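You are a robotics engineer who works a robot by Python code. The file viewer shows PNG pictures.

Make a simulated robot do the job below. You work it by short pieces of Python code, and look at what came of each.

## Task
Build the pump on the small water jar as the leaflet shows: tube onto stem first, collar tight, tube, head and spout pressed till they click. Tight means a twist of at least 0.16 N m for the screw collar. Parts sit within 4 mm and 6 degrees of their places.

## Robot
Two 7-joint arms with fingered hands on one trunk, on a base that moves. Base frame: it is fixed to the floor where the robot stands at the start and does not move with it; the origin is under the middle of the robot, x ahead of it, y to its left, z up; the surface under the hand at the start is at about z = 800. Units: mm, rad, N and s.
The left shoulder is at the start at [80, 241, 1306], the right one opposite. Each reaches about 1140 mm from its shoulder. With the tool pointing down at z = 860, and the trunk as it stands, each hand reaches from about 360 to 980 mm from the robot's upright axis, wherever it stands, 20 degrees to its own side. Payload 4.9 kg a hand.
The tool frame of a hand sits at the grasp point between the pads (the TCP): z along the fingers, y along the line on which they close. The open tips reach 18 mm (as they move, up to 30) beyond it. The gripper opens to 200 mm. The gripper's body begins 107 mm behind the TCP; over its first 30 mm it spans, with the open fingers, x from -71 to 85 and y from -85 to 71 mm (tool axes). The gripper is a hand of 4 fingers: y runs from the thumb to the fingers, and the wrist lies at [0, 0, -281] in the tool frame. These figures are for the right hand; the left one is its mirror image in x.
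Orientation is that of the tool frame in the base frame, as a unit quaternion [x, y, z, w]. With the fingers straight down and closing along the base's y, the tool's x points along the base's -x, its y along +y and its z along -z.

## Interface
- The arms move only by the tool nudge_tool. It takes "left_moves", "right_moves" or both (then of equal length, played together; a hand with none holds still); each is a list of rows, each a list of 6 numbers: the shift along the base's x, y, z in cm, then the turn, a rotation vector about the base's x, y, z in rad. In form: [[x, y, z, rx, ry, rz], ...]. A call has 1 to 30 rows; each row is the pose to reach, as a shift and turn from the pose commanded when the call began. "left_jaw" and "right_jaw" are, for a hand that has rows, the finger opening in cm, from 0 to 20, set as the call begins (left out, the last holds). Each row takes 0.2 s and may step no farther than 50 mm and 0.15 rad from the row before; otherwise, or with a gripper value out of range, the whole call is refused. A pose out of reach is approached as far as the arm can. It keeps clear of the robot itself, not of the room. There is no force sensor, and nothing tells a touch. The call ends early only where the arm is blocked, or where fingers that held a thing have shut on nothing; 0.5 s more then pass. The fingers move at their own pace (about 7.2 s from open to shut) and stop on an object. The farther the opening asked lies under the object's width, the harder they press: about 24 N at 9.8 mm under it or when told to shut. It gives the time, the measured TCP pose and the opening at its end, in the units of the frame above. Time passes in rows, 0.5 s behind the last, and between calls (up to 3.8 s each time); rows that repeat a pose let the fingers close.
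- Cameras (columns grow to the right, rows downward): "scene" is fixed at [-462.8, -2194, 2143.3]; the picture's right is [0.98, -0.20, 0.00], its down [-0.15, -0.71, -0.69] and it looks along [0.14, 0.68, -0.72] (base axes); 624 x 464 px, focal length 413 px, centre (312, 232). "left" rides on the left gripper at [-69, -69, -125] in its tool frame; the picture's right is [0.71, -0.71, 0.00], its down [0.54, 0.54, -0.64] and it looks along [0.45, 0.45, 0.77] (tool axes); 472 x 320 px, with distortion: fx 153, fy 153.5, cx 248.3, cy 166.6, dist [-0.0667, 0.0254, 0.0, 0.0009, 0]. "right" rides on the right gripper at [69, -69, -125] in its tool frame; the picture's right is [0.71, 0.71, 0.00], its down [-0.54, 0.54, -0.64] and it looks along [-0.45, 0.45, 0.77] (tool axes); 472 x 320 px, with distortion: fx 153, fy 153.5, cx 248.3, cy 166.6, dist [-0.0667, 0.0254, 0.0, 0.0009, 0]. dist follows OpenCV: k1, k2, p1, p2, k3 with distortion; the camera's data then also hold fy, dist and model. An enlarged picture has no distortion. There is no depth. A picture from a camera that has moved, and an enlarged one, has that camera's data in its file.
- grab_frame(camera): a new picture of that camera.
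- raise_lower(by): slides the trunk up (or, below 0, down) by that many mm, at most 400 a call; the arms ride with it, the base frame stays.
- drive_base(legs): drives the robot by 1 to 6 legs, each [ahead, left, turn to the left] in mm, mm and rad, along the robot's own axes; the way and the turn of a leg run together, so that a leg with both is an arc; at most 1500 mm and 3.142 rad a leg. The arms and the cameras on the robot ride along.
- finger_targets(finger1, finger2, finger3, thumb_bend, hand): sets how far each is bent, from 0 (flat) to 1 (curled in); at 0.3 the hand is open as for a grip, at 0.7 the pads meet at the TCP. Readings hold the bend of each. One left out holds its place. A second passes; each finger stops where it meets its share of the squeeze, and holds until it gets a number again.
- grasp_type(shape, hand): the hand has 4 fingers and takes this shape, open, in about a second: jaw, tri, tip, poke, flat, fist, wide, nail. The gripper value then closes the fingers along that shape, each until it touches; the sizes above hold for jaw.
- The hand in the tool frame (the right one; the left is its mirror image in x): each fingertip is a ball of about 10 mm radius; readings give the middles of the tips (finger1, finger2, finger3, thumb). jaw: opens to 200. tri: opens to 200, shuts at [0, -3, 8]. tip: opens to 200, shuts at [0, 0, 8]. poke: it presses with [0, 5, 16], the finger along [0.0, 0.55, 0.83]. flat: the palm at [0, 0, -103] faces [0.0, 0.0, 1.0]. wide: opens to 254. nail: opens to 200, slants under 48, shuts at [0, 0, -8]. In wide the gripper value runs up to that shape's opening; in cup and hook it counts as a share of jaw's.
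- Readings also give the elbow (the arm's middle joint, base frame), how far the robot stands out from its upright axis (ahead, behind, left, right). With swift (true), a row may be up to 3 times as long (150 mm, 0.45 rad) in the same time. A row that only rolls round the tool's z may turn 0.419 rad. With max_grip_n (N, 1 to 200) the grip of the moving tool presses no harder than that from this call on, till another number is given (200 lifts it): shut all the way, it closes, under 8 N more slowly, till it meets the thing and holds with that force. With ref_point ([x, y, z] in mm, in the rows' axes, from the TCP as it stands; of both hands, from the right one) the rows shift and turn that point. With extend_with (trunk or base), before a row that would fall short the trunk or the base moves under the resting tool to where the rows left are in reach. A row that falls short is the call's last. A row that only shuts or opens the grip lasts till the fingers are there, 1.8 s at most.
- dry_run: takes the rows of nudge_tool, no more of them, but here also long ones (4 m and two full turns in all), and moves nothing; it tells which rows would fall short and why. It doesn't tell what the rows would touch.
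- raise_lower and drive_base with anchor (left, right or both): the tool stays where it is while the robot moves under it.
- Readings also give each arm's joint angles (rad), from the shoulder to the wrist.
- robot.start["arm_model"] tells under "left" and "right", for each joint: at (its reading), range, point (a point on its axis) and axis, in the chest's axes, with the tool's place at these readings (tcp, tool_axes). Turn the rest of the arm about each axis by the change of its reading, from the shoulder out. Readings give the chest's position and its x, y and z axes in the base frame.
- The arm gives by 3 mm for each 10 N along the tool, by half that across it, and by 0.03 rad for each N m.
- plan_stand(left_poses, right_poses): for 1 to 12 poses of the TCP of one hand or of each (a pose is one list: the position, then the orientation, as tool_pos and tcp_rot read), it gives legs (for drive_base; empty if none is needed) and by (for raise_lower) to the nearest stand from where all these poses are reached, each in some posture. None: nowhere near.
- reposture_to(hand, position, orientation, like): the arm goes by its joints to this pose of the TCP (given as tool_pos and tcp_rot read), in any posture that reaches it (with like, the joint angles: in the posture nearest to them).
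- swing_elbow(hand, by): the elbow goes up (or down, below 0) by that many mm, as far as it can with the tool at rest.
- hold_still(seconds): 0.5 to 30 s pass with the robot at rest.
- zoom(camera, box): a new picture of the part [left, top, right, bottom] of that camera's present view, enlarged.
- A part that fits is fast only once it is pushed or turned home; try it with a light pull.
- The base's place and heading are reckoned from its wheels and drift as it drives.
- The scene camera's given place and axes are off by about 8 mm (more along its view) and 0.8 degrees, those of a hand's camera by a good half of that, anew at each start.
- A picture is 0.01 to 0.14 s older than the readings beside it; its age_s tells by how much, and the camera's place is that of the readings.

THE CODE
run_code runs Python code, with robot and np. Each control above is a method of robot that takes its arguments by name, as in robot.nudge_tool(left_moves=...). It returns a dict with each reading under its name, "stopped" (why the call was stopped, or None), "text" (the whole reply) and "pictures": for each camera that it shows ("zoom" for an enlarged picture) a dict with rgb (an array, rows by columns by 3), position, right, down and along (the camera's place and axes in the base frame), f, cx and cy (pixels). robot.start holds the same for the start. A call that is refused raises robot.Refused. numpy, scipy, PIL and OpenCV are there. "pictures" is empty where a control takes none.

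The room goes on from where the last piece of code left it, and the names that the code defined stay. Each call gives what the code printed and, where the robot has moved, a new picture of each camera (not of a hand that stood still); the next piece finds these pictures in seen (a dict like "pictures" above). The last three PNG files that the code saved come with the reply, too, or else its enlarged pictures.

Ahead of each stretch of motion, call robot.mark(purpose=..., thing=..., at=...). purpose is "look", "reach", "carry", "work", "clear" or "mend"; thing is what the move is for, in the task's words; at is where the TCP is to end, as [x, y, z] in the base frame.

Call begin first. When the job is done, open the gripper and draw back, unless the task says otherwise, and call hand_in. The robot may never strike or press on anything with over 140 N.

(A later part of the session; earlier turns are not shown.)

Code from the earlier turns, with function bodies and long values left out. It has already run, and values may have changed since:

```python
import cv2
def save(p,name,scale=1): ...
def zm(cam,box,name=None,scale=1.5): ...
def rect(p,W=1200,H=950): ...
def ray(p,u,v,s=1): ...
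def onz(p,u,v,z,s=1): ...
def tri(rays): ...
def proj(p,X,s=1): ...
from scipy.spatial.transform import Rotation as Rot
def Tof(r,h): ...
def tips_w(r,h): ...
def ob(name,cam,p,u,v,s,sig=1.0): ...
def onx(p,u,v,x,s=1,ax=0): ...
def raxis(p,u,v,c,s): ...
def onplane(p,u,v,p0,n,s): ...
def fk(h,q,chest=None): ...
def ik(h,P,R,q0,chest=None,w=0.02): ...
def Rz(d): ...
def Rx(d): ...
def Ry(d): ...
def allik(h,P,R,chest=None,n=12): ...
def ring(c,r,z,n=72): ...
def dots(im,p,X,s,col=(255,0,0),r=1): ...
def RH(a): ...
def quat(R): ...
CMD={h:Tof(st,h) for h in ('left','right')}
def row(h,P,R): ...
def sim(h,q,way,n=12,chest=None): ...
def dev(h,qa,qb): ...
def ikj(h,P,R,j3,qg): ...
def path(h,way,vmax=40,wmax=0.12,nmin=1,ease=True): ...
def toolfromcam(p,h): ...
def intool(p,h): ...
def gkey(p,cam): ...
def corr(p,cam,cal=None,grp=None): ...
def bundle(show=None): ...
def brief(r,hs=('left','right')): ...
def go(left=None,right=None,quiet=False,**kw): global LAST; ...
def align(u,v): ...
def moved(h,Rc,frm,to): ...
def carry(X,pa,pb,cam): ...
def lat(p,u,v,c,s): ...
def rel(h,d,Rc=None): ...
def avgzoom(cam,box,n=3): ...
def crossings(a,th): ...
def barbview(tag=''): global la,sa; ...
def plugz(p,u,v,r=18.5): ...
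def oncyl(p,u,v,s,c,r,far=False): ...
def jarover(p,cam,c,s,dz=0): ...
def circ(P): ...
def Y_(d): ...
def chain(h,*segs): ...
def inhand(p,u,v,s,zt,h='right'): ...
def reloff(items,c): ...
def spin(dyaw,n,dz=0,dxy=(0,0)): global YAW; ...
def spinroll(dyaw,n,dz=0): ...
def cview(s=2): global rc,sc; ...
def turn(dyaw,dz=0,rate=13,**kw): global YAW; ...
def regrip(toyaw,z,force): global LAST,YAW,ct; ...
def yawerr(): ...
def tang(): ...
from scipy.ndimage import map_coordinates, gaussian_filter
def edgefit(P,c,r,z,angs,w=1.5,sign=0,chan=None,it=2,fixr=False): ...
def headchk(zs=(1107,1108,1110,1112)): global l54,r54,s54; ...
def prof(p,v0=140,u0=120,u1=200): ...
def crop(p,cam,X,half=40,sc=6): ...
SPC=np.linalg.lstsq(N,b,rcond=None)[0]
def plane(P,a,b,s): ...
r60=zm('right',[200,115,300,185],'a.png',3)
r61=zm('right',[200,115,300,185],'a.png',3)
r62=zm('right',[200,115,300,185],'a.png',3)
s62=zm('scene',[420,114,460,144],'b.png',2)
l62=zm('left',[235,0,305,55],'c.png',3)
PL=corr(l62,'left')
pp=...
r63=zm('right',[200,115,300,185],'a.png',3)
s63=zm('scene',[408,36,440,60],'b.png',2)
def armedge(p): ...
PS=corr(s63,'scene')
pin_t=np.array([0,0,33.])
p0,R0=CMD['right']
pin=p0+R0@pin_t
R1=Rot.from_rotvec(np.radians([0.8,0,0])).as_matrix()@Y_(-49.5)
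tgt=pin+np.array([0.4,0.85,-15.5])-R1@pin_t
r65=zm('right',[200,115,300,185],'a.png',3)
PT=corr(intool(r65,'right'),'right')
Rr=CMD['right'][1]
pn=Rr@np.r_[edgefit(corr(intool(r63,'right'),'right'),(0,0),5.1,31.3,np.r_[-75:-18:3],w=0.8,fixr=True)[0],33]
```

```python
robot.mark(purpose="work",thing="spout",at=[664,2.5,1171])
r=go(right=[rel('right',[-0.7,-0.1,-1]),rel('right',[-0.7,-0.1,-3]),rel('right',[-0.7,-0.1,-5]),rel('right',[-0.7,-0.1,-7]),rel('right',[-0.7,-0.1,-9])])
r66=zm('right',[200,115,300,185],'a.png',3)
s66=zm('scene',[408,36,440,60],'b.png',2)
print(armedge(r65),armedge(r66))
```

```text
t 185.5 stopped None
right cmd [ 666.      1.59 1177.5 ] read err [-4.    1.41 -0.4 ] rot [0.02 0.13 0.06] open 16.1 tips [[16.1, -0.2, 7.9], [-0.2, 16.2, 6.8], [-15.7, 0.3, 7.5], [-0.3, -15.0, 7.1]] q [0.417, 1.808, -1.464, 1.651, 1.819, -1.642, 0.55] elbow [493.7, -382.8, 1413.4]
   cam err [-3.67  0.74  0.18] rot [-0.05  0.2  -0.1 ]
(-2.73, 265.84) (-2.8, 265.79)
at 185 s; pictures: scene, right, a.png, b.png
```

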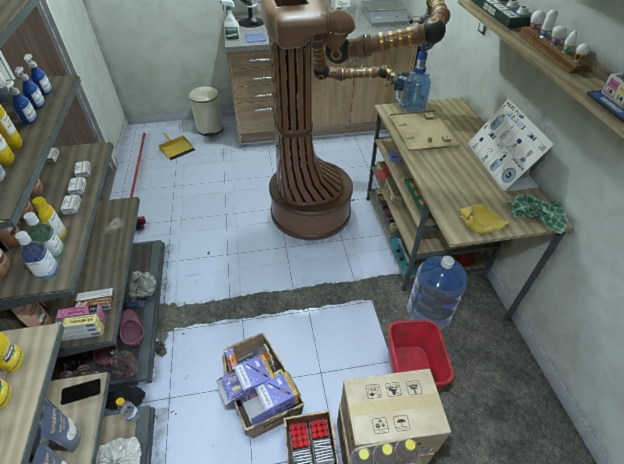

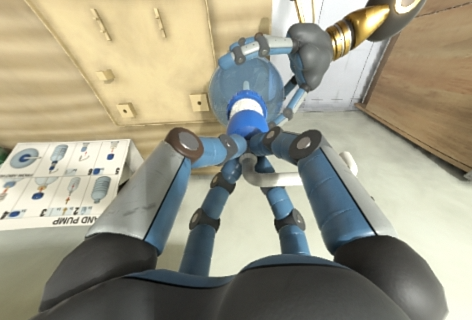

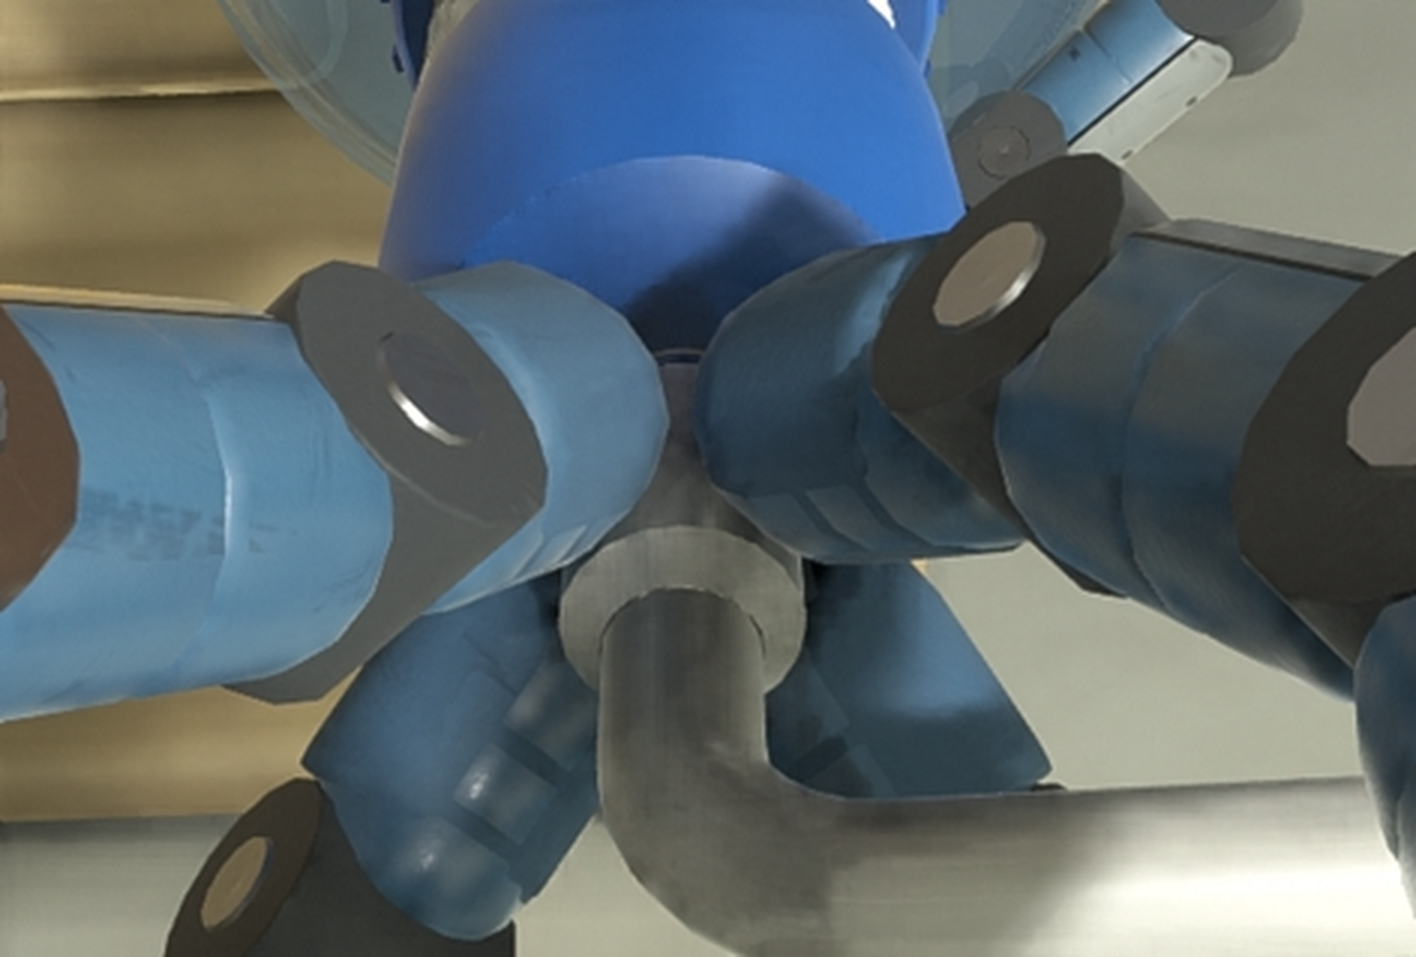

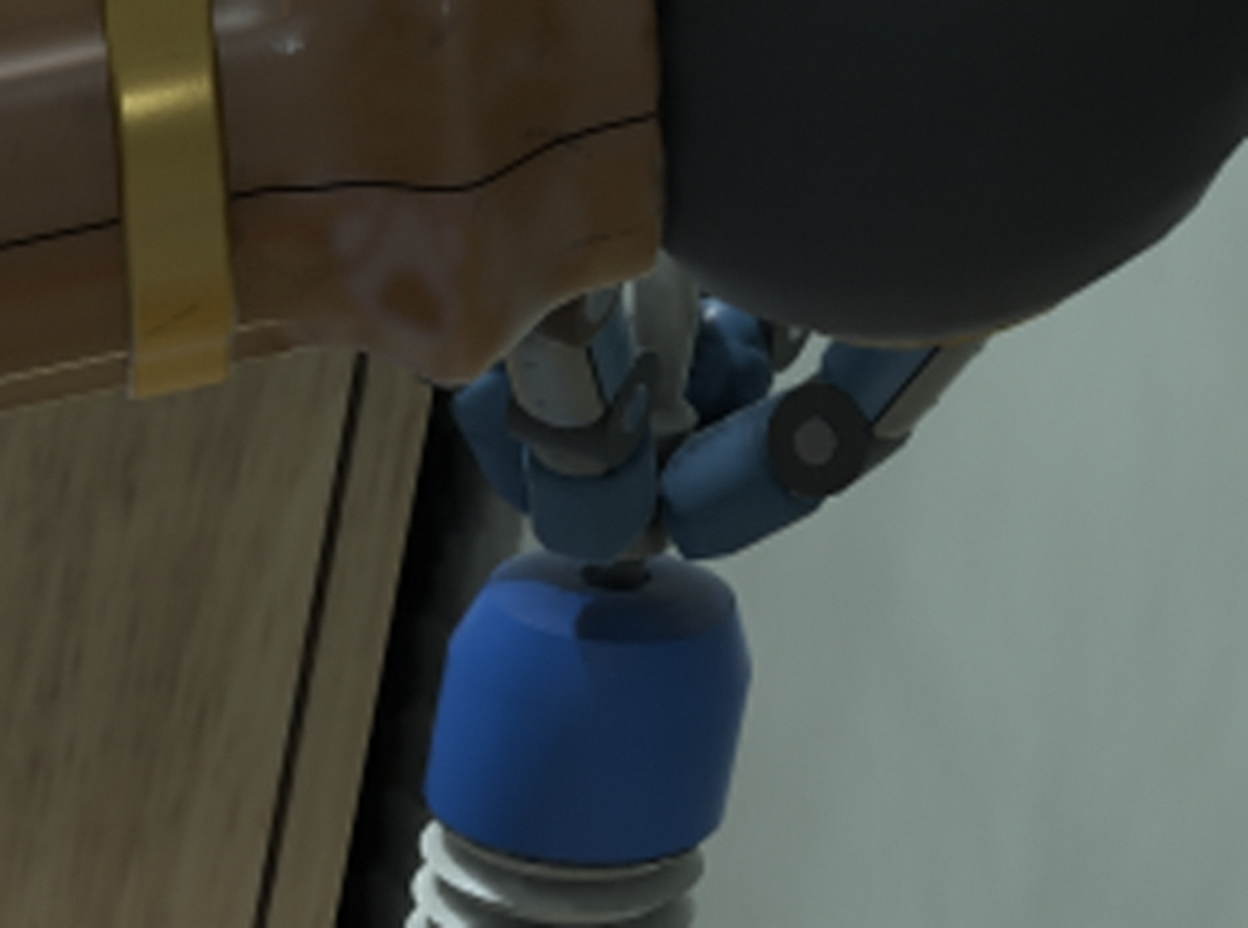

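```python
r=go(right=path('right',[rel('right',[0.6,0,-15])],vmax=2.6,ease=False))
r67=zm('right',[200,115,300,185],'a.png',3)
s67=zm('scene',[408,36,440,60],'b.png',2)
l67=zm('left',[0,125,60,205]);print(prof(l67,u0=100))
print(armedge(r67))
def vprof(p,u=227,v0=30,v1=205,h=5):
    from scipy.signal import find_peaks
    a=p['rgb'][v0:v1,u-2:u+3].astype(float).mean(1);g=np.linalg.norm(np.diff(a,axis=0),axis=1)
    ks,_=find_peaks(g,height=h,distance=4)
    return [(round(float(v0+1+(np.arange(k-1,k+2)*g[k-1:k+2]).sum()/g[k-1:k+2].sum()),1),int(g[k])) for k in ks if 2<=k<len(g)-3]
print(vprof(r66));print(vprof(r67))
```

```text
t 187.2 stopped None
right cmd [ 666.6     1.59 1162.5 ] read err [-1.4   0.91  6.8 ] rot [ 0.02 -0.13 -0.04] open 17.0 tips [[16.1, -0.2, 7.9], [-0.2, 16.2, 6.8], [-14.9, 0.0, 5.7], [0.3, -15.3, 5.8]] q [0.419, 1.805, -1.482, 1.655, 1.813, -1.623, 0.55] elbow [491.9, -378.4, 1411.1]
   cam err [-2.57 -0.02  7.7 ] rot [ 0.   -0.17 -0.13]
[138.6, 152.9, 190.6]
(-3.61, 268.4)
[(51.9, 44), (88.0, 14), (94.0, 5), (116.0, 35), (121.1, 59), (159.8, 5), (175.3, 48), (196.1, 81)]
[(66.3, 27), (95.0, 6), (100.1, 18), (104.0, 5), (123.8, 13), (127.9, 6), (156.1, 6), (160.3, 6), (178.4, 50), (199.1, 51)]
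at 187 s; pictures: scene, right, a.png, b.png
```

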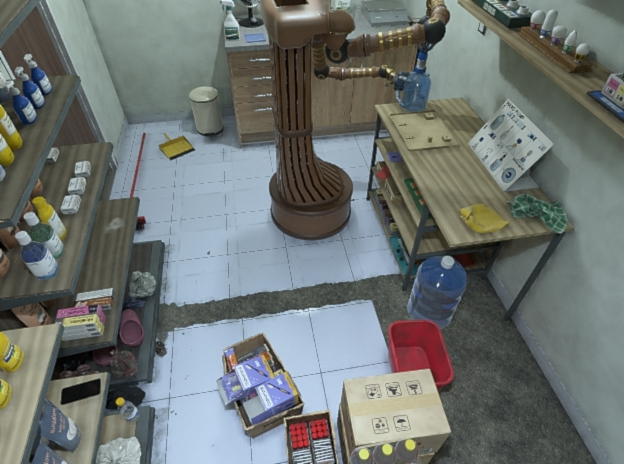

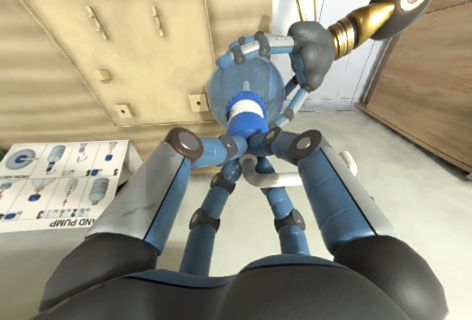

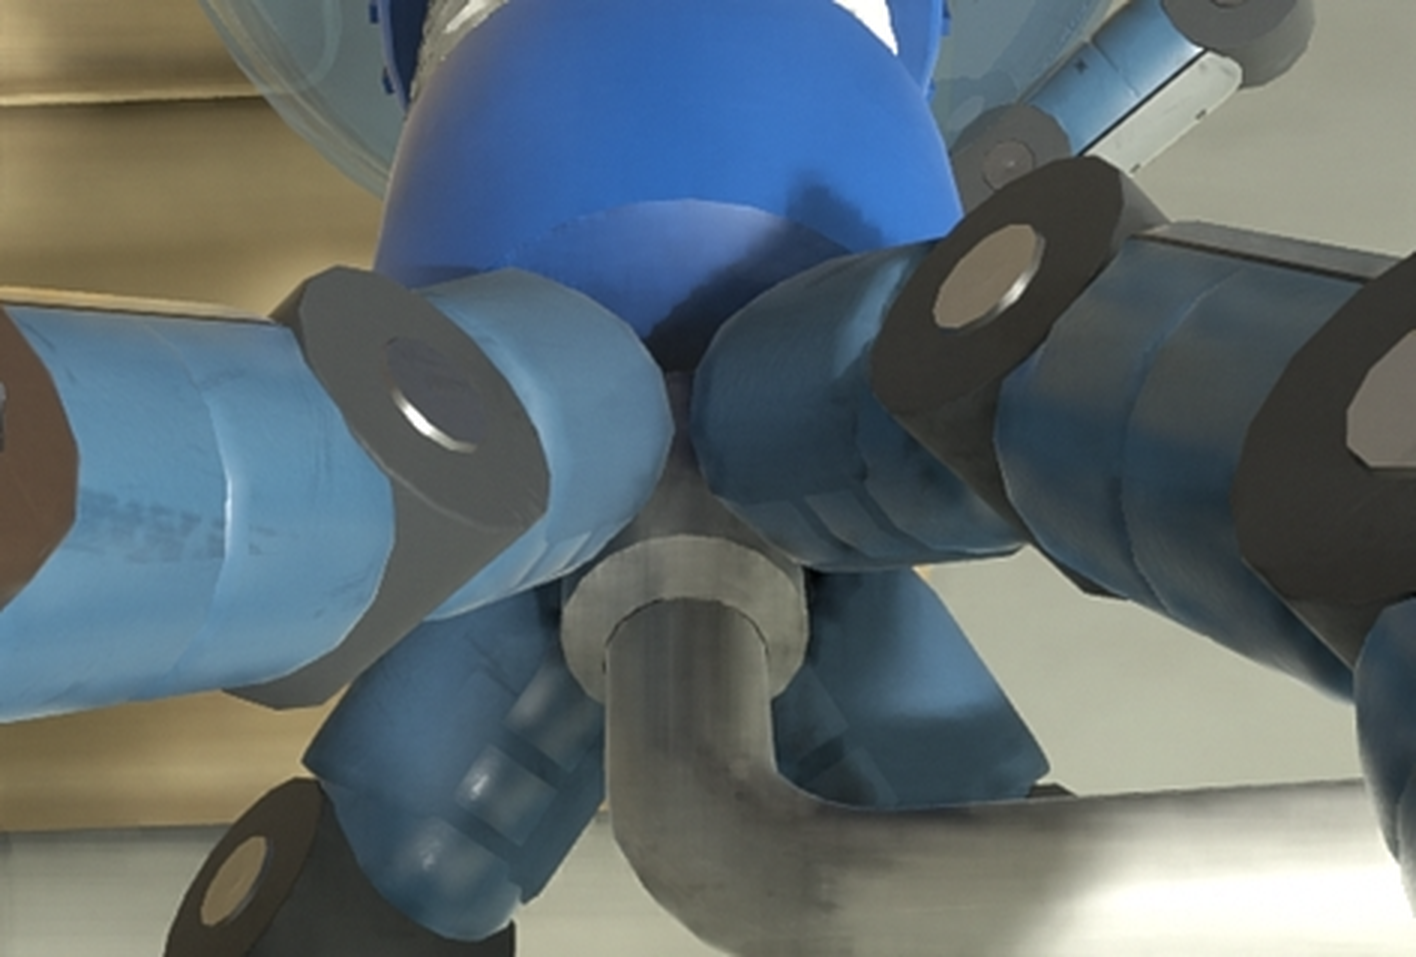

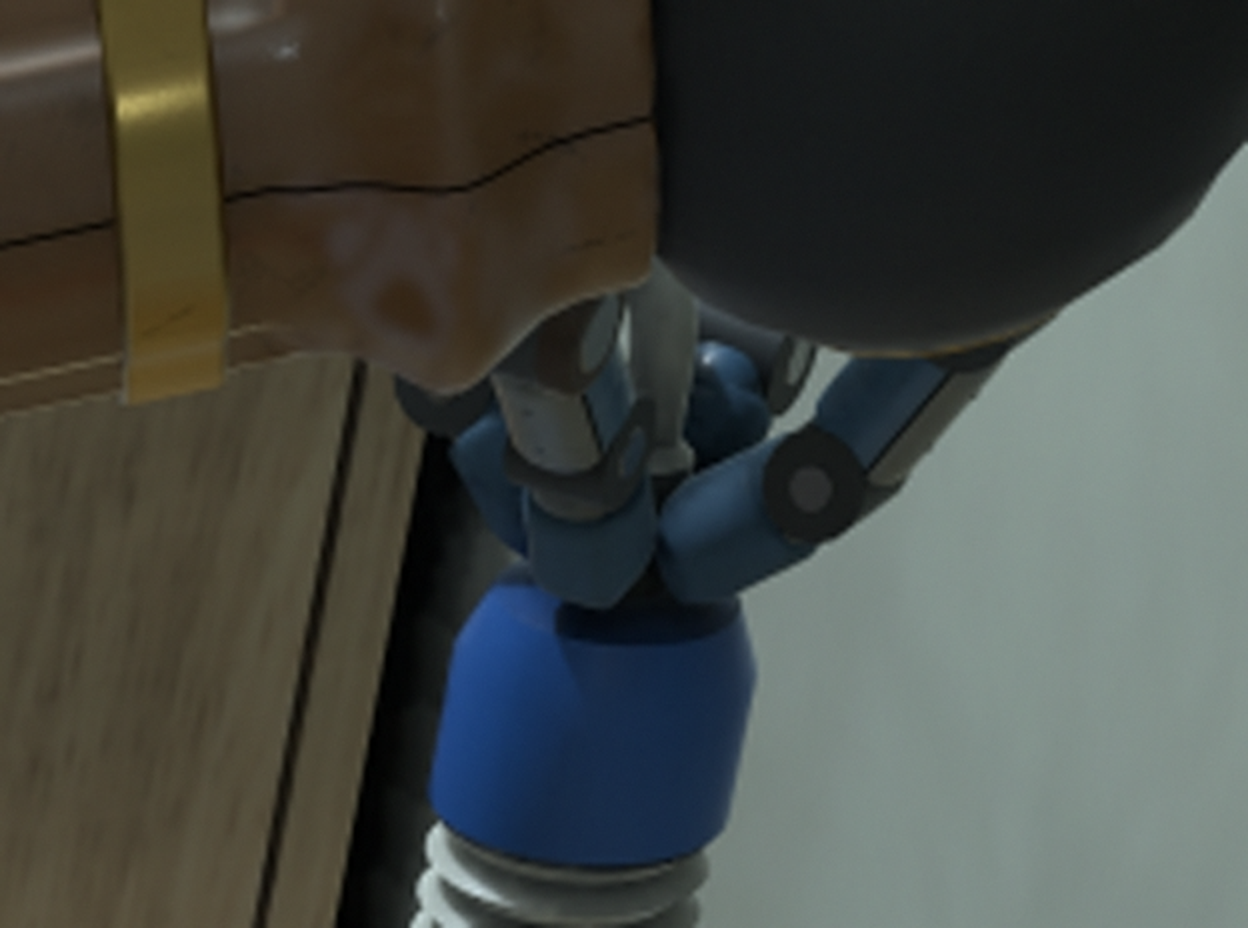

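```python
r=go(right=path('right',[rel('right',[0,0,-3.5])],vmax=2,ease=False))
r68=zm('right',[200,115,300,185]);print(vprof(r68),armedge(r68))
s68=zm('scene',[408,36,440,60],'c.png',2)
l68=zm('left',[0,125,60,205]);print(prof(l68,u0=100))
r=go(right=path('right',[rel('right',[0,0,14])],vmax=4,ease=False))
r69=zm('right',[200,115,300,185],'a.png',3);print(vprof(r69),armedge(r69))
s69=zm('scene',[408,36,440,60],'b.png',2)
l69=zm('left',[0,125,60,205]);print(prof(l69,u0=100));brief(r,['left'])
```

```text
t 188.1 stopped None
right cmd [ 666.6     1.59 1159.  ] read err [-1.2   0.61  9.8 ] rot [ 0.02 -0.13 -0.04] open 17.0 tips [[16.1, -0.2, 7.9], [-0.2, 16.2, 6.8], [-14.9, 0.0, 5.7], [0.3, -15.3, 5.8]] q [0.419, 1.803, -1.482, 1.655, 1.81, -1.623, 0.548] elbow [493.7, -380.1, 1409.4]
   cam err [-3.69  0.01 10.75] rot [ 0.05 -0.2  -0.12]
[(67.1, 39), (96.1, 6), (100.1, 18), (107.8, 5), (124.3, 18), (134.0, 5), (156.7, 6), (165.9, 6), (179.2, 47), (188.1, 5), (199.7, 43)] (-3.54, 269.41)
[139.5, 153.6, 191.3]
t 189.4 stopped None
right cmd [ 666.6     1.59 1173.  ] read err [-3.9   0.81  0.6 ] rot [-0.03  0.02  0.06] open 16.6 tips [[16.1, -0.2, 7.9], [-0.2, 16.2, 6.8], [-14.9, 0.0, 5.7], [0.5, -14.5, 6.9]] q [0.419, 1.808, -1.47, 1.653, 1.819, -1.635, 0.548] elbow [492.8, -378.3, 1414.3]
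   cam err [-2.71  0.78  2.7 ] rot [-0.03  0.18  0.08]
[(56.2, 26), (89.1, 10), (93.0, 13), (120.9, 42), (157.1, 7), (175.3, 51), (178.8, 5), (196.2, 54)] (-3.12, 265.36)
[136.4, 152.2, 189.6]
t 189.4 stopped None
left cmd [663.7   8.7 912. ] read err [-2.   1.1  3.7] rot [ 0.79  0.74 -0.01] open 198.4 tips [[-105.6, 0.2, 9.4], [0.2, 104.2, 9.5], [114.2, 6.2, 2.6], [0.2, -118.9, 0.9]] q [1.37, 0.421, -1.684, 1.789, 1.813, -0.773, -0.546] elbow [155.9, 408.3, 895.2]
   cam err [-2.63  0.7   3.58] rot [0.69 0.67 0.08]
at 189 s; pictures: scene, right, c.png, a.png, b.png
```

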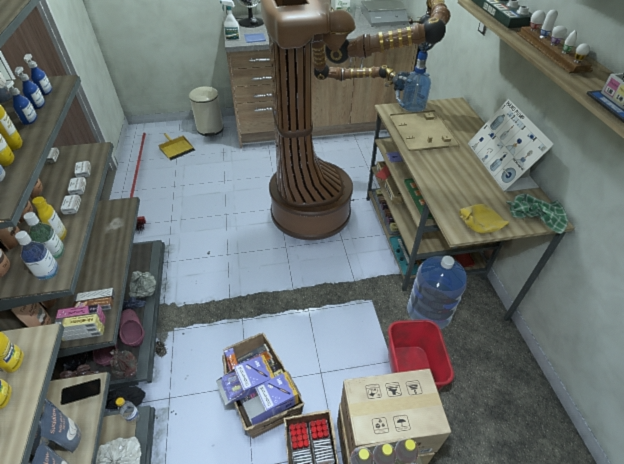

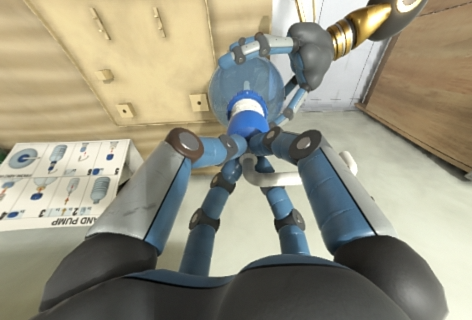

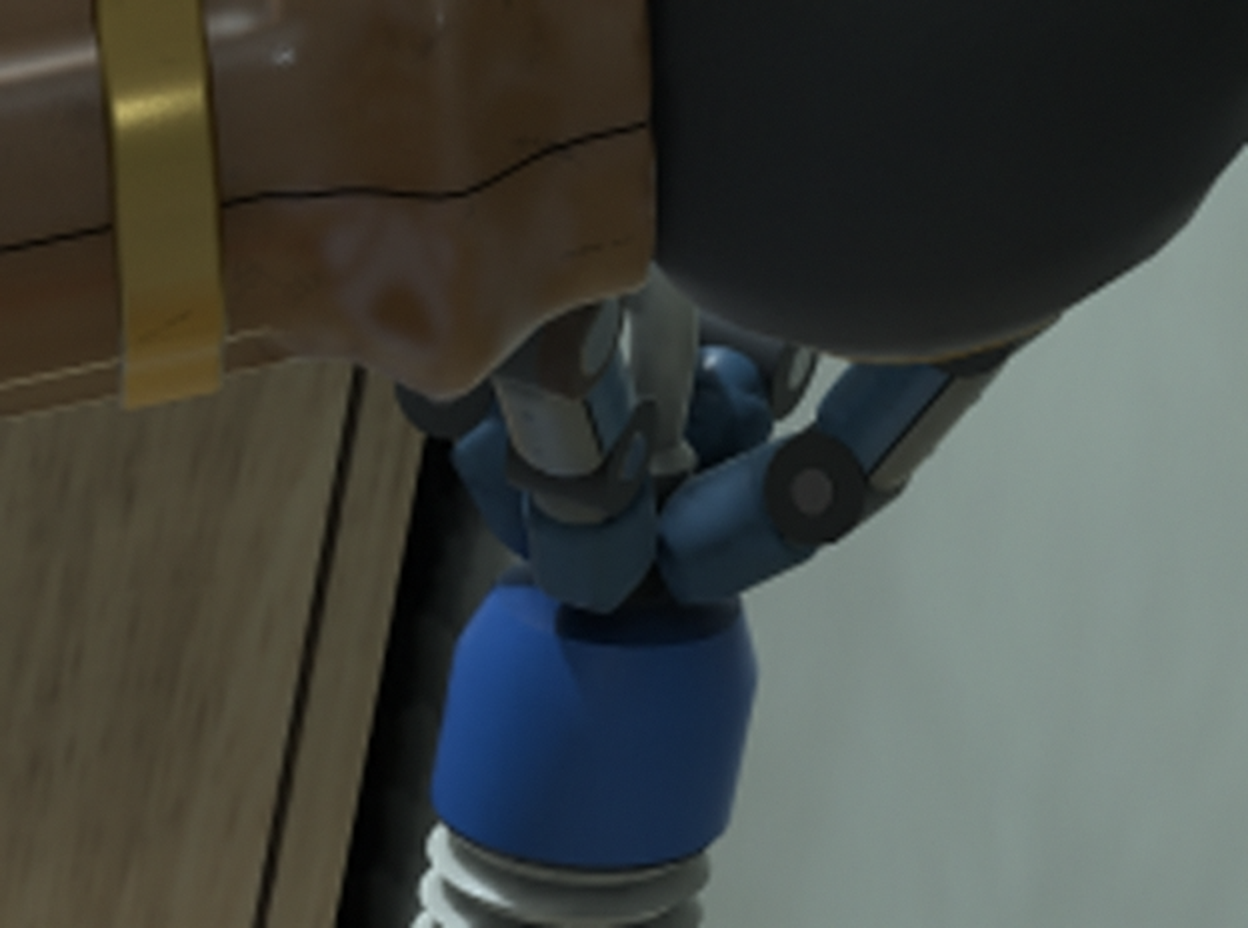

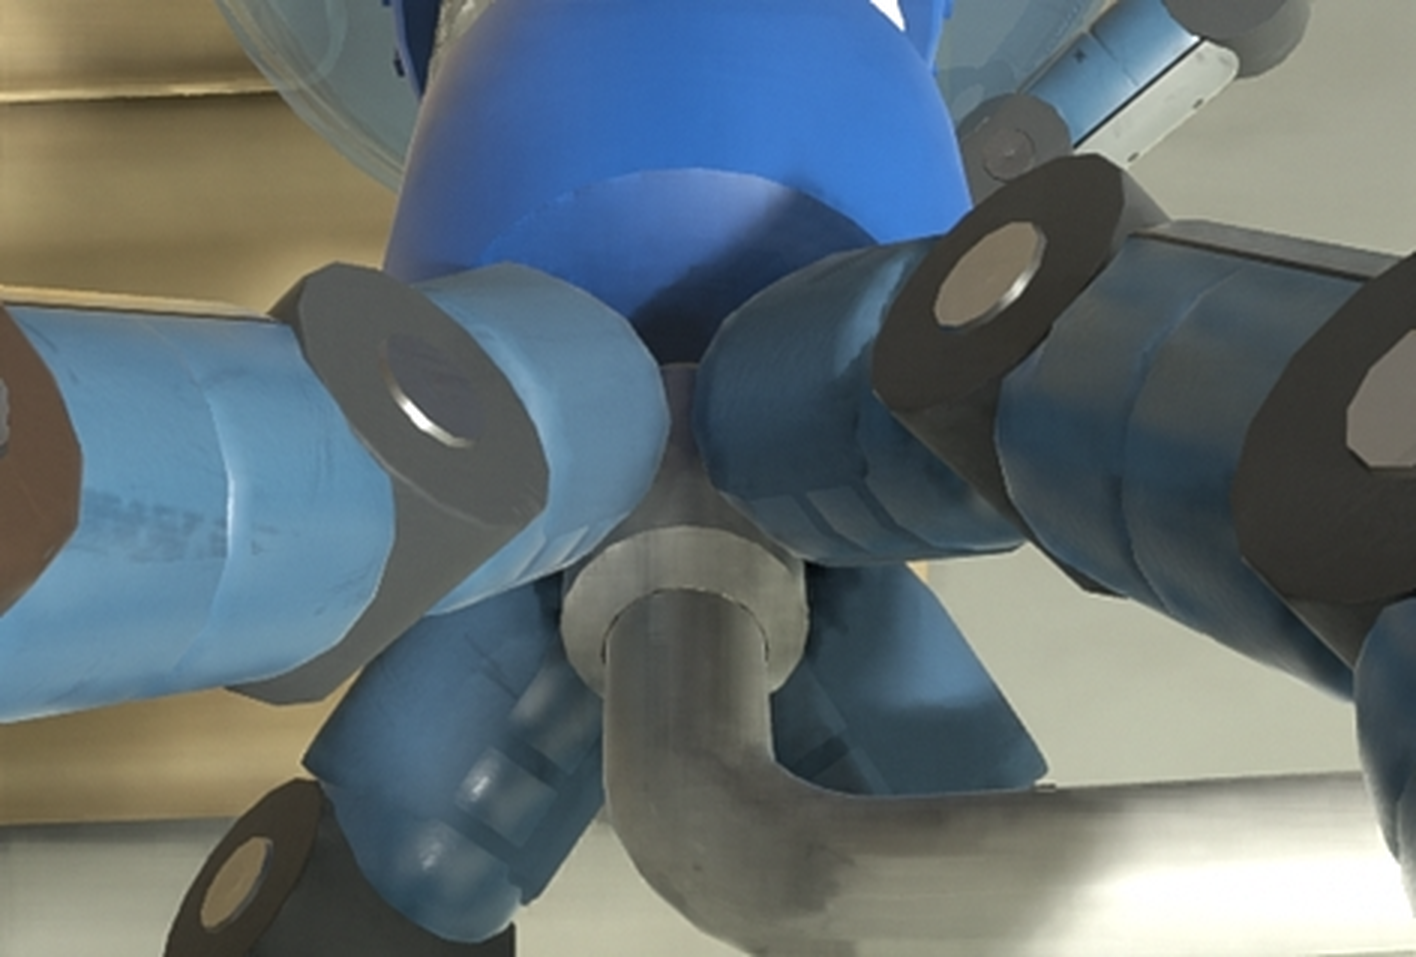

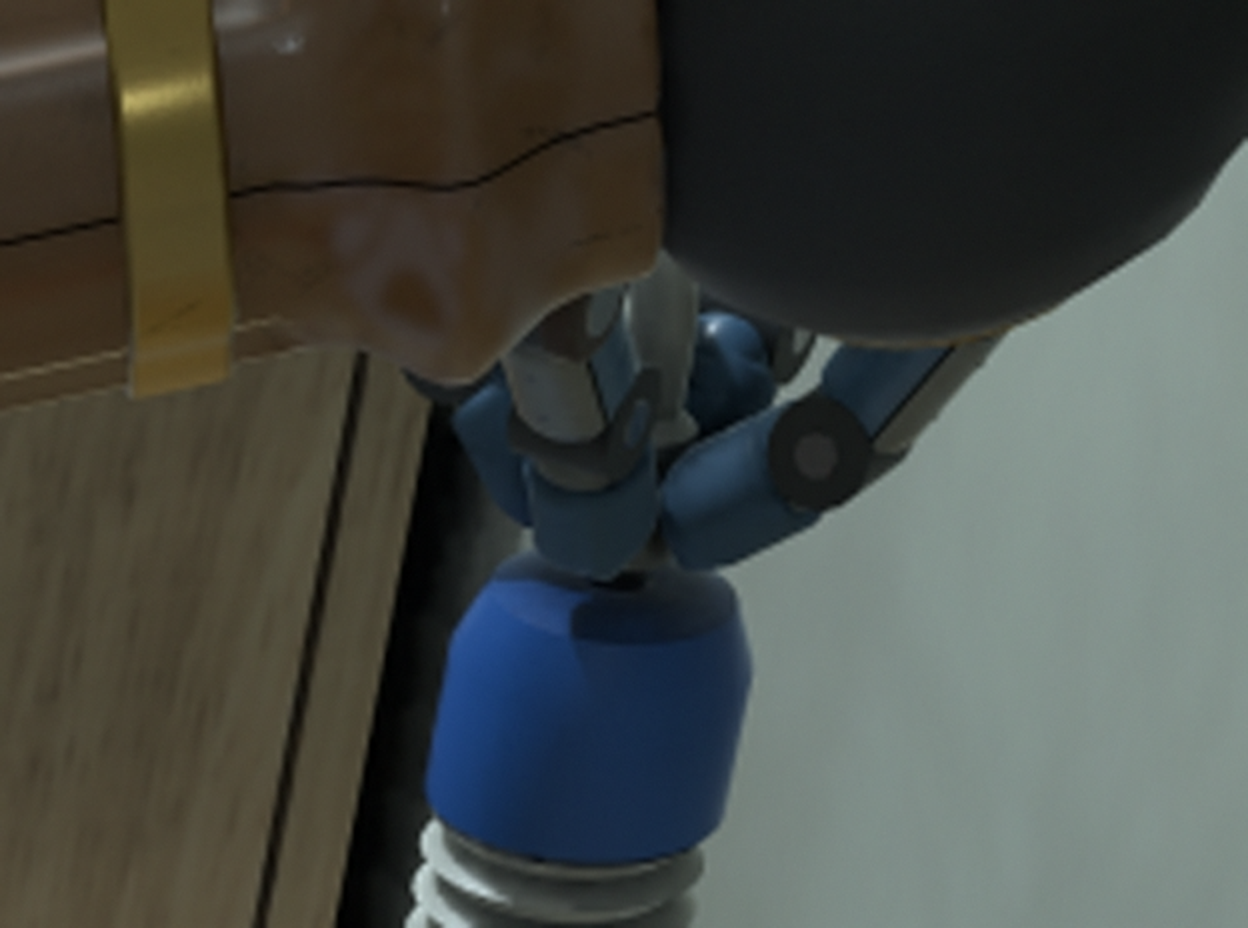

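```python
u_=np.array([1,-1,0])/np.sqrt(2)  # toward the camera, tool frame
def zat(p,v,rad,u=227.5):
    o,d=ray(corr(intool(p,'right'),'right'),u,v,1);t=(rad-o@u_)/(d@u_);return o[2]+t*d[2]
def radat(p,v,z,u=227.5): return inhand(p,u,v,1,z)@u_
print(vprof(r60,u=220,v0=60,v1=200,h=3))
for name,p,vh,vb,vt in [('r66',r66,51.9,121.1,175.3),('r67',r67,66.3,123.8,178.4),('r68',r68,67.1,124.3,179.2),('r69',r69,56.2,120.9,175.3)]:
    for off in (-0.5,0,0.5):
        print(name,off,'head top',round(zat(p,vh,21.9+off)-3,2),'boss bottom',round(zat(p,vb,9+off),2),'boss top',round(zat(p,vt,9+off),2),'gap',round(zat(p,vh,21.9+off)-3-zat(p,vb,9+off),2))
print('pin end',zat(r65,329/3,5.1),'hole rim r66',zat(r66,116,6.5),zat(r66,117.7,6.5))
def bright(p,box,s=5,g=0.5):
    a=p['rgb'][box[1]:box[3],box[0]:box[2]].astype(float)/255;return cv2.resize((a**g*255).astype(np.uint8),None,fx=s,fy=s,interpolation=cv2.INTER_CUBIC)
bx=(230,180,390,340)
save(np.vstack([np.hstack([bright(s66,bx,4),bright(s67,bx,4)]),np.hstack([bright(s68,bx,4),bright(s69,bx,4)])]),'a.png')
```

```text
[(70.8, 11), (75.9, 3), (109.0, 3), (114.0, 21), (118.9, 8), (123.9, 4), (130.2, 4), (141.1, 4), (150.9, 3), (166.8, 30), (186.9, 27), (195.1, 4)]
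r66 -0.5 head top 26.29 boss bottom 19.92 boss top -1.89 gap 6.37
r66 0 head top 25.24 boss bottom 19.09 boss top -2.6 gap 6.16
r66 0.5 head top 24.2 boss bottom 18.26 boss top -3.3 gap 5.94
r67 -0.5 head top 19.05 boss bottom 18.71 boss top -3.01 gap 0.33
r67 0 head top 18.05 boss bottom 17.89 boss top -3.7 gap 0.16
r67 0.5 head top 17.06 boss bottom 17.07 boss top -4.4 gap -0.01
r68 -0.5 head top 18.66 boss bottom 18.49 boss top -3.29 gap 0.17
r68 0 head top 17.67 boss bottom 17.67 boss top -3.99 gap -0.0
r68 0.5 head top 16.68 boss bottom 16.85 boss top -4.68 gap -0.17
r69 -0.5 head top 24.07 boss bottom 20.01 boss top -1.89 gap 4.06
r69 0 head top 23.04 boss bottom 19.18 boss top -2.6 gap 3.87
r69 0.5 head top 22.01 boss bottom 18.35 boss top -3.3 gap 3.67
pin end 31.02578487179825 hole rim r66 25.604368779998154 24.810089830577184
at 189 s; pictures: a.png
```

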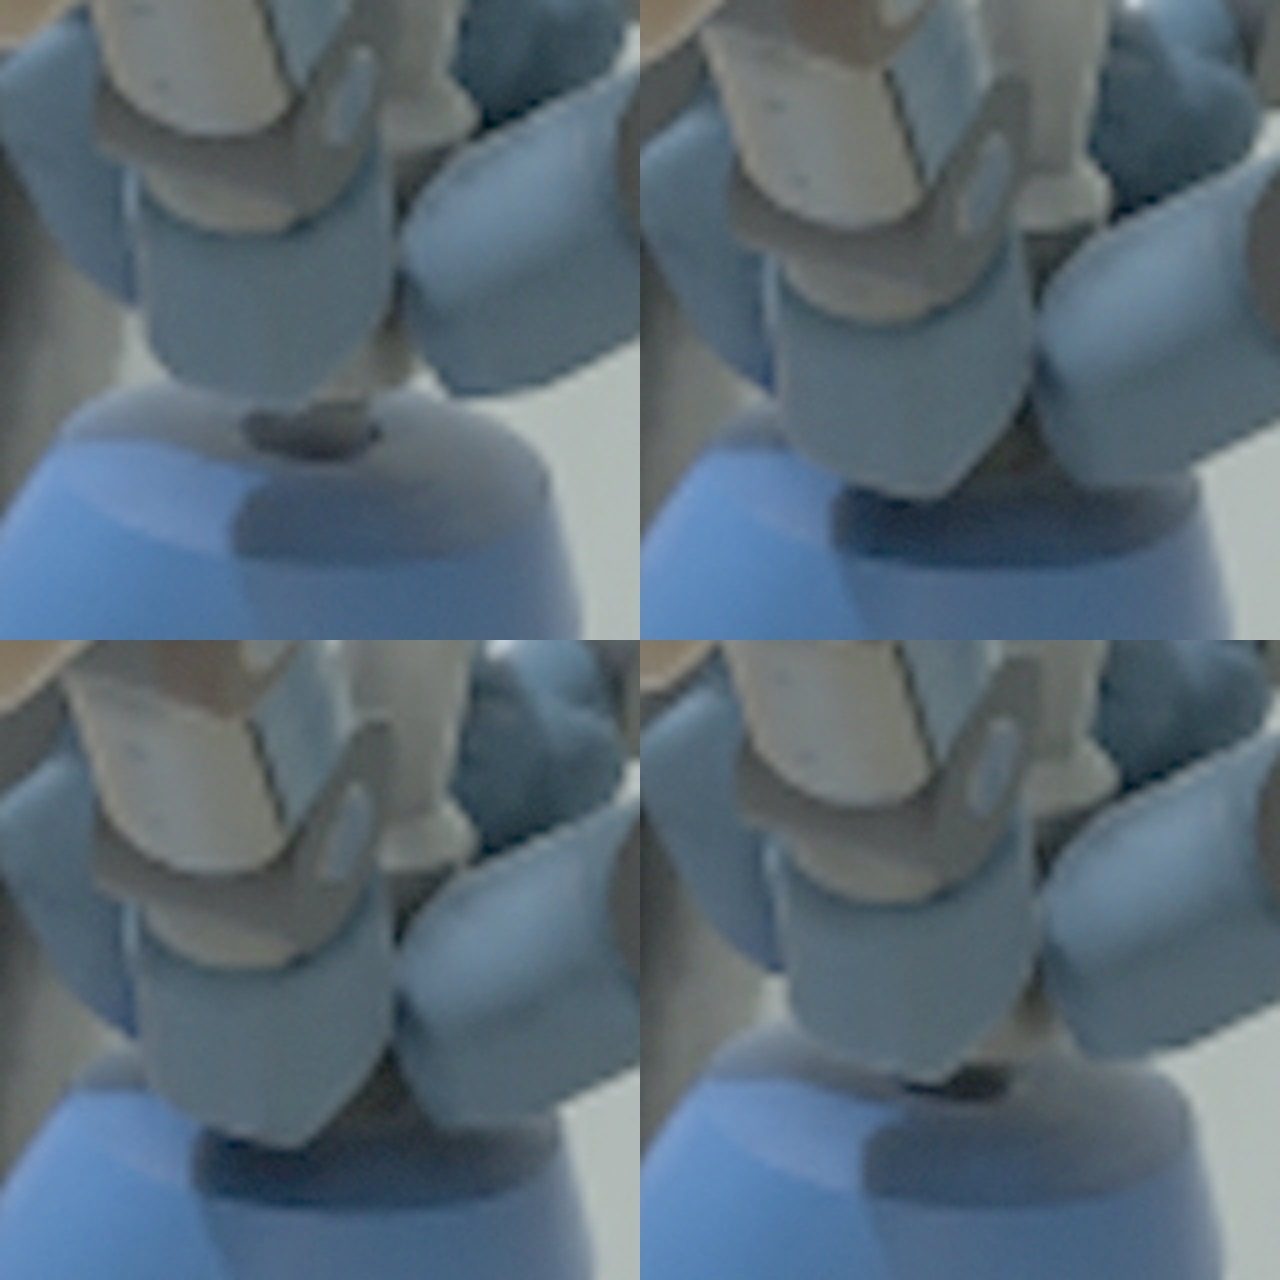

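```python
robot.mark(purpose="mend",thing="spout",at=[664,2.5,1170])
R1=CMD['right'][1]
r=go(right=path('right',[(np.array([666.2,1.6,1196]),R1)],vmax=6,ease=False))
r70=zm('right',[200,115,300,185],'a.png',3)
s70=zm('scene',[408,36,440,60],'b.png',2)
l70=zm('left',[0,125,60,205]);print(prof(l70,u0=100),armedge(r70))
def pinoff(p,zts):
    PT=corr(intool(p,'right'),'right');Rr=CMD['right'][1]
    pn=Rr@np.r_[edgefit(PT,(0,0),5.1,31.3,np.r_[-75:-18:3],w=0.8,fixr=True)[0],33];print('pin',pn)
    for zt in zts:
        e=edgefit(PT,(0,0),21.9,zt+3,np.r_[-105:15:3],w=2.5,it=3);print(zt,e,Rr@np.r_[e[0],zt+3]-pn)
pinoff(r70,(45,46,47,48))
```

```text
t 190.7 stopped None
right cmd [ 666.2    1.6 1196. ] read err [-3.1  1.5 -0.4] rot [-0.09  0.18 -0.15] open 16.6 tips [[16.1, -0.2, 7.9], [-0.2, 16.2, 6.8], [-14.9, 0.0, 5.7], [0.5, -14.5, 6.9]] q [0.417, 1.826, -1.443, 1.635, 1.838, -1.665, 0.545] elbow [491.2, -379.0, 1424.4]
   cam err [-4.03 -0.67  1.11] rot [-0.15  0.18 -0.09]
[136.0, 152.1, 189.6] (-3.18, 265.16)
pin [  0.59   0.29 -33.  ]
45 (array([0.17, 1.13]), 21.79, 40, 0.0) [  0.16   1.24 -14.98]
46 (array([-0.22,  1.51]), 21.9, 40, 0.01) [  0.71   1.21 -15.98]
47 (array([-0.61,  1.91]), 22.04, 40, 0.0) [  1.26   1.18 -16.99]
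48 (array([-1.01,  2.31]), 22.17, 40, 0.01) [  1.82   1.15 -17.99]
at 191 s; pictures: scene, right, a.png, b.png
```

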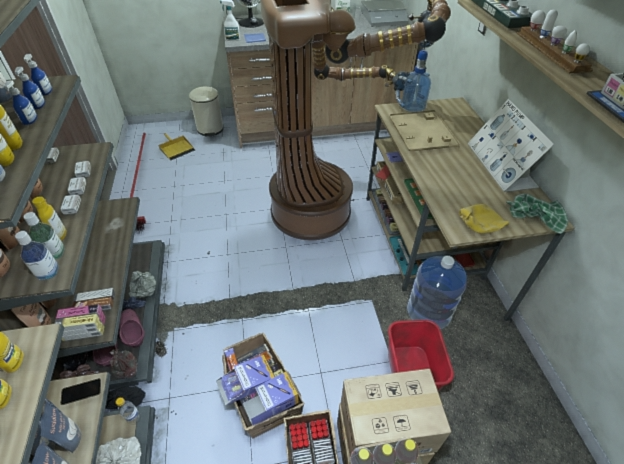

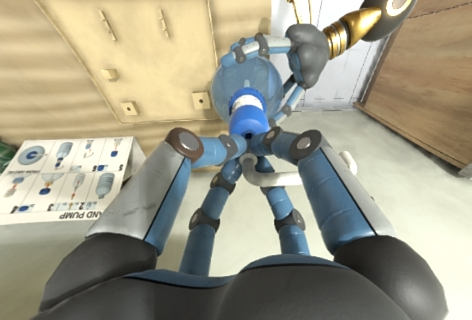

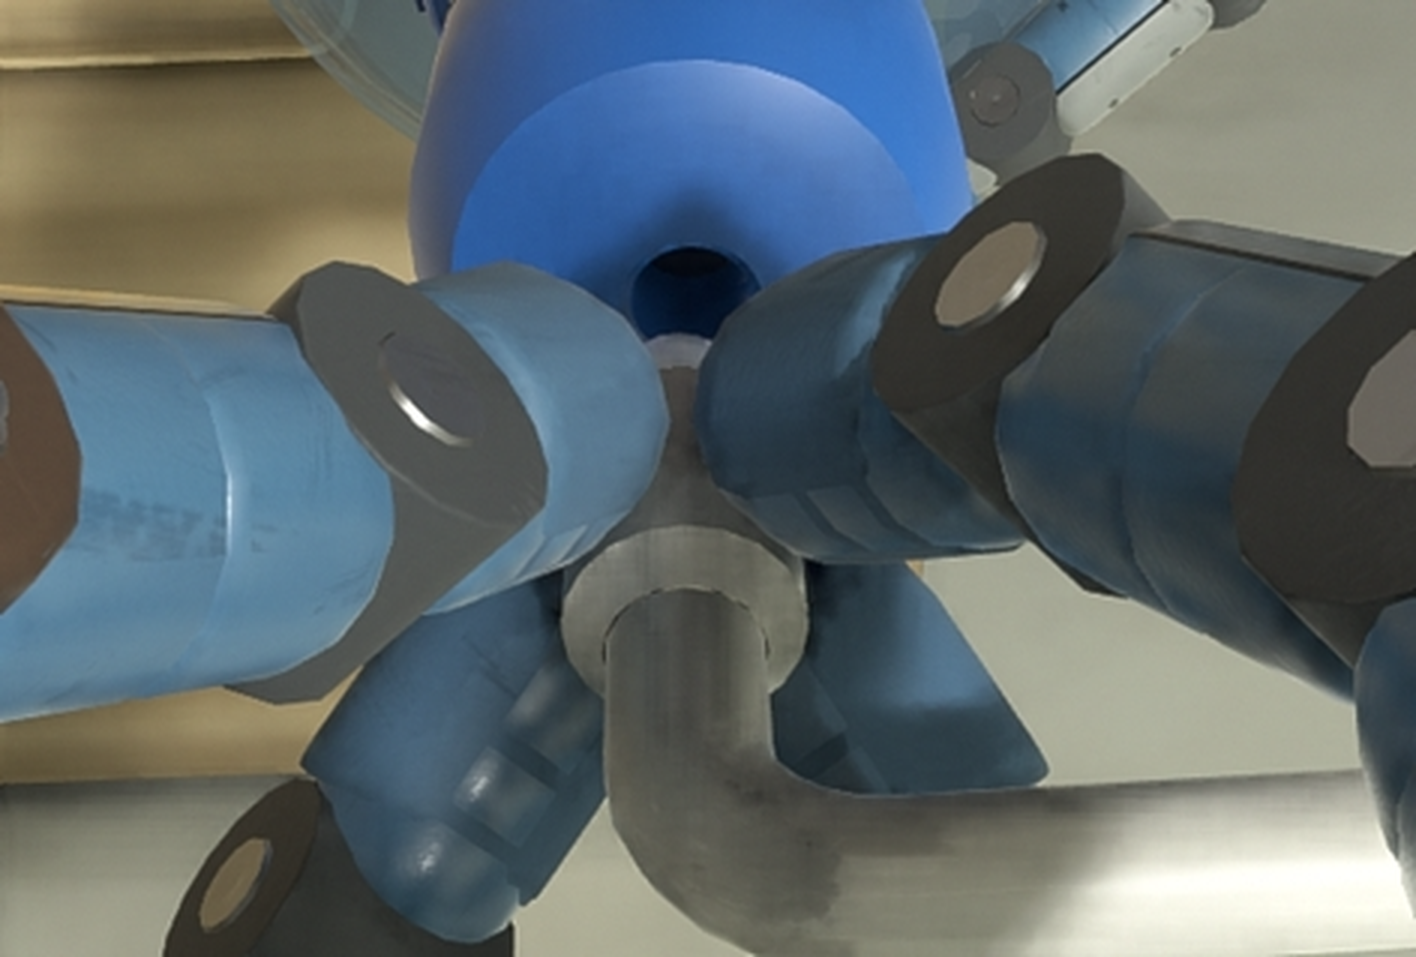

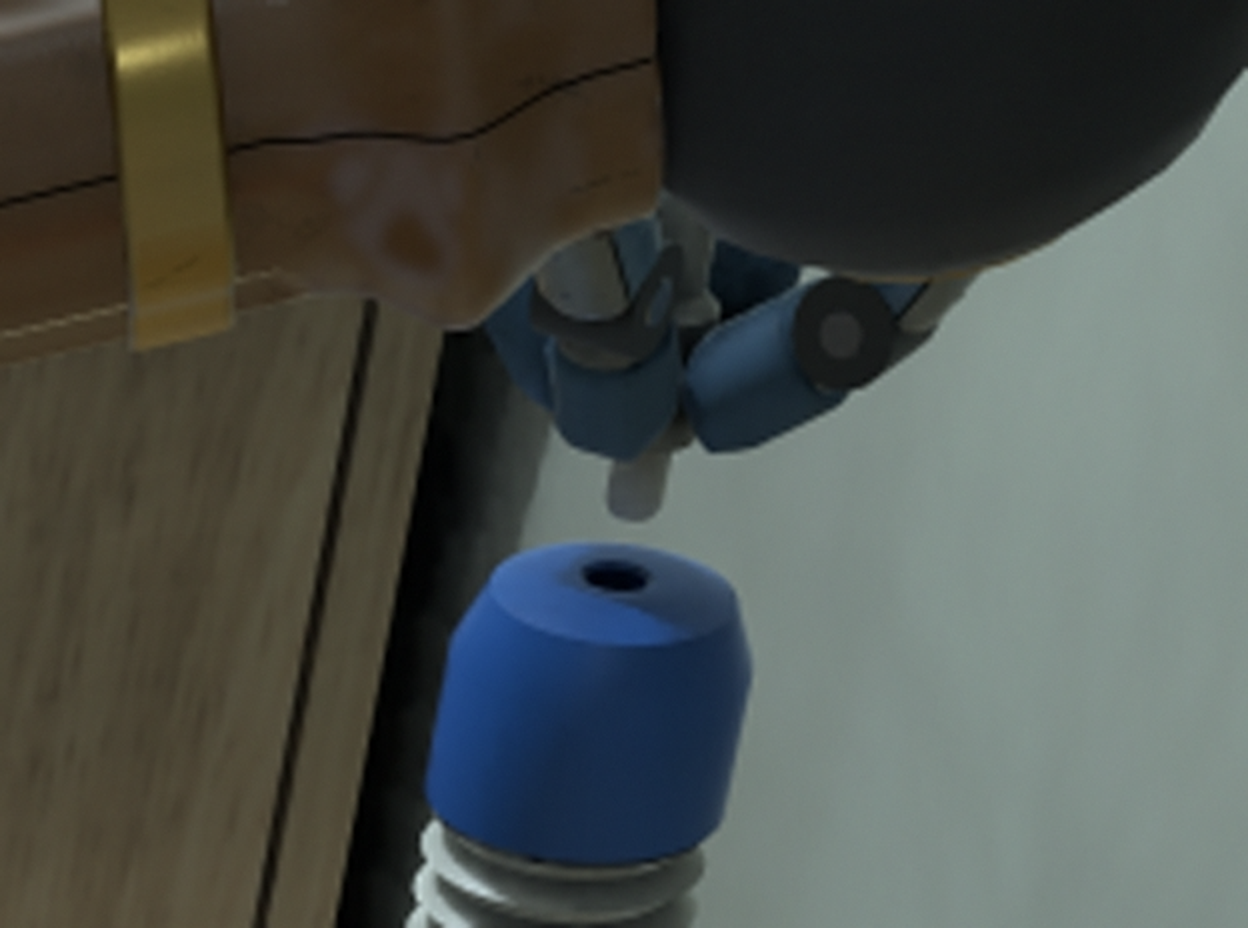

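```python
r=go(right=path('right',[rel('right',[0.1,1.0,-10])],vmax=4,ease=False))
r71=zm('right',[200,115,300,185],'a.png',3)
s71=zm('scene',[408,36,440,60],'b.png',2)
pinoff(r71,(35,36,37,38))
```

```text
t 191.8 stopped None
right cmd [ 666.3    2.6 1186. ] read err [-2.3  1.2  0. ] rot [0.02 0.13 0.06] open 16.6 tips [[16.1, -0.2, 7.9], [-0.2, 16.2, 6.8], [-14.9, 0.0, 5.7], [0.5, -14.5, 6.9]] q [0.417, 1.824, -1.461, 1.642, 1.836, -1.646, 0.545] elbow [490.1, -379.4, 1423.2]
   cam err [-4.39 -0.17  2.21] rot [-0.05  0.12 -0.09]
pin [  0.6    0.31 -33.  ]
35 (array([0.23, 0.09]), 21.6, 40, 0.01) [-0.68  0.45 -4.99]
36 (array([-0.18,  0.49]), 21.73, 40, 0.01) [-0.11  0.42 -5.99]
37 (array([-0.59,  0.9 ]), 21.86, 40, 0.0) [ 0.46  0.39 -7.  ]
38 (array([-1.02,  1.33]), 22.0, 40, 0.01) [ 1.07  0.35 -8.  ]
at 192 s; pictures: scene, right, a.png, b.png
```

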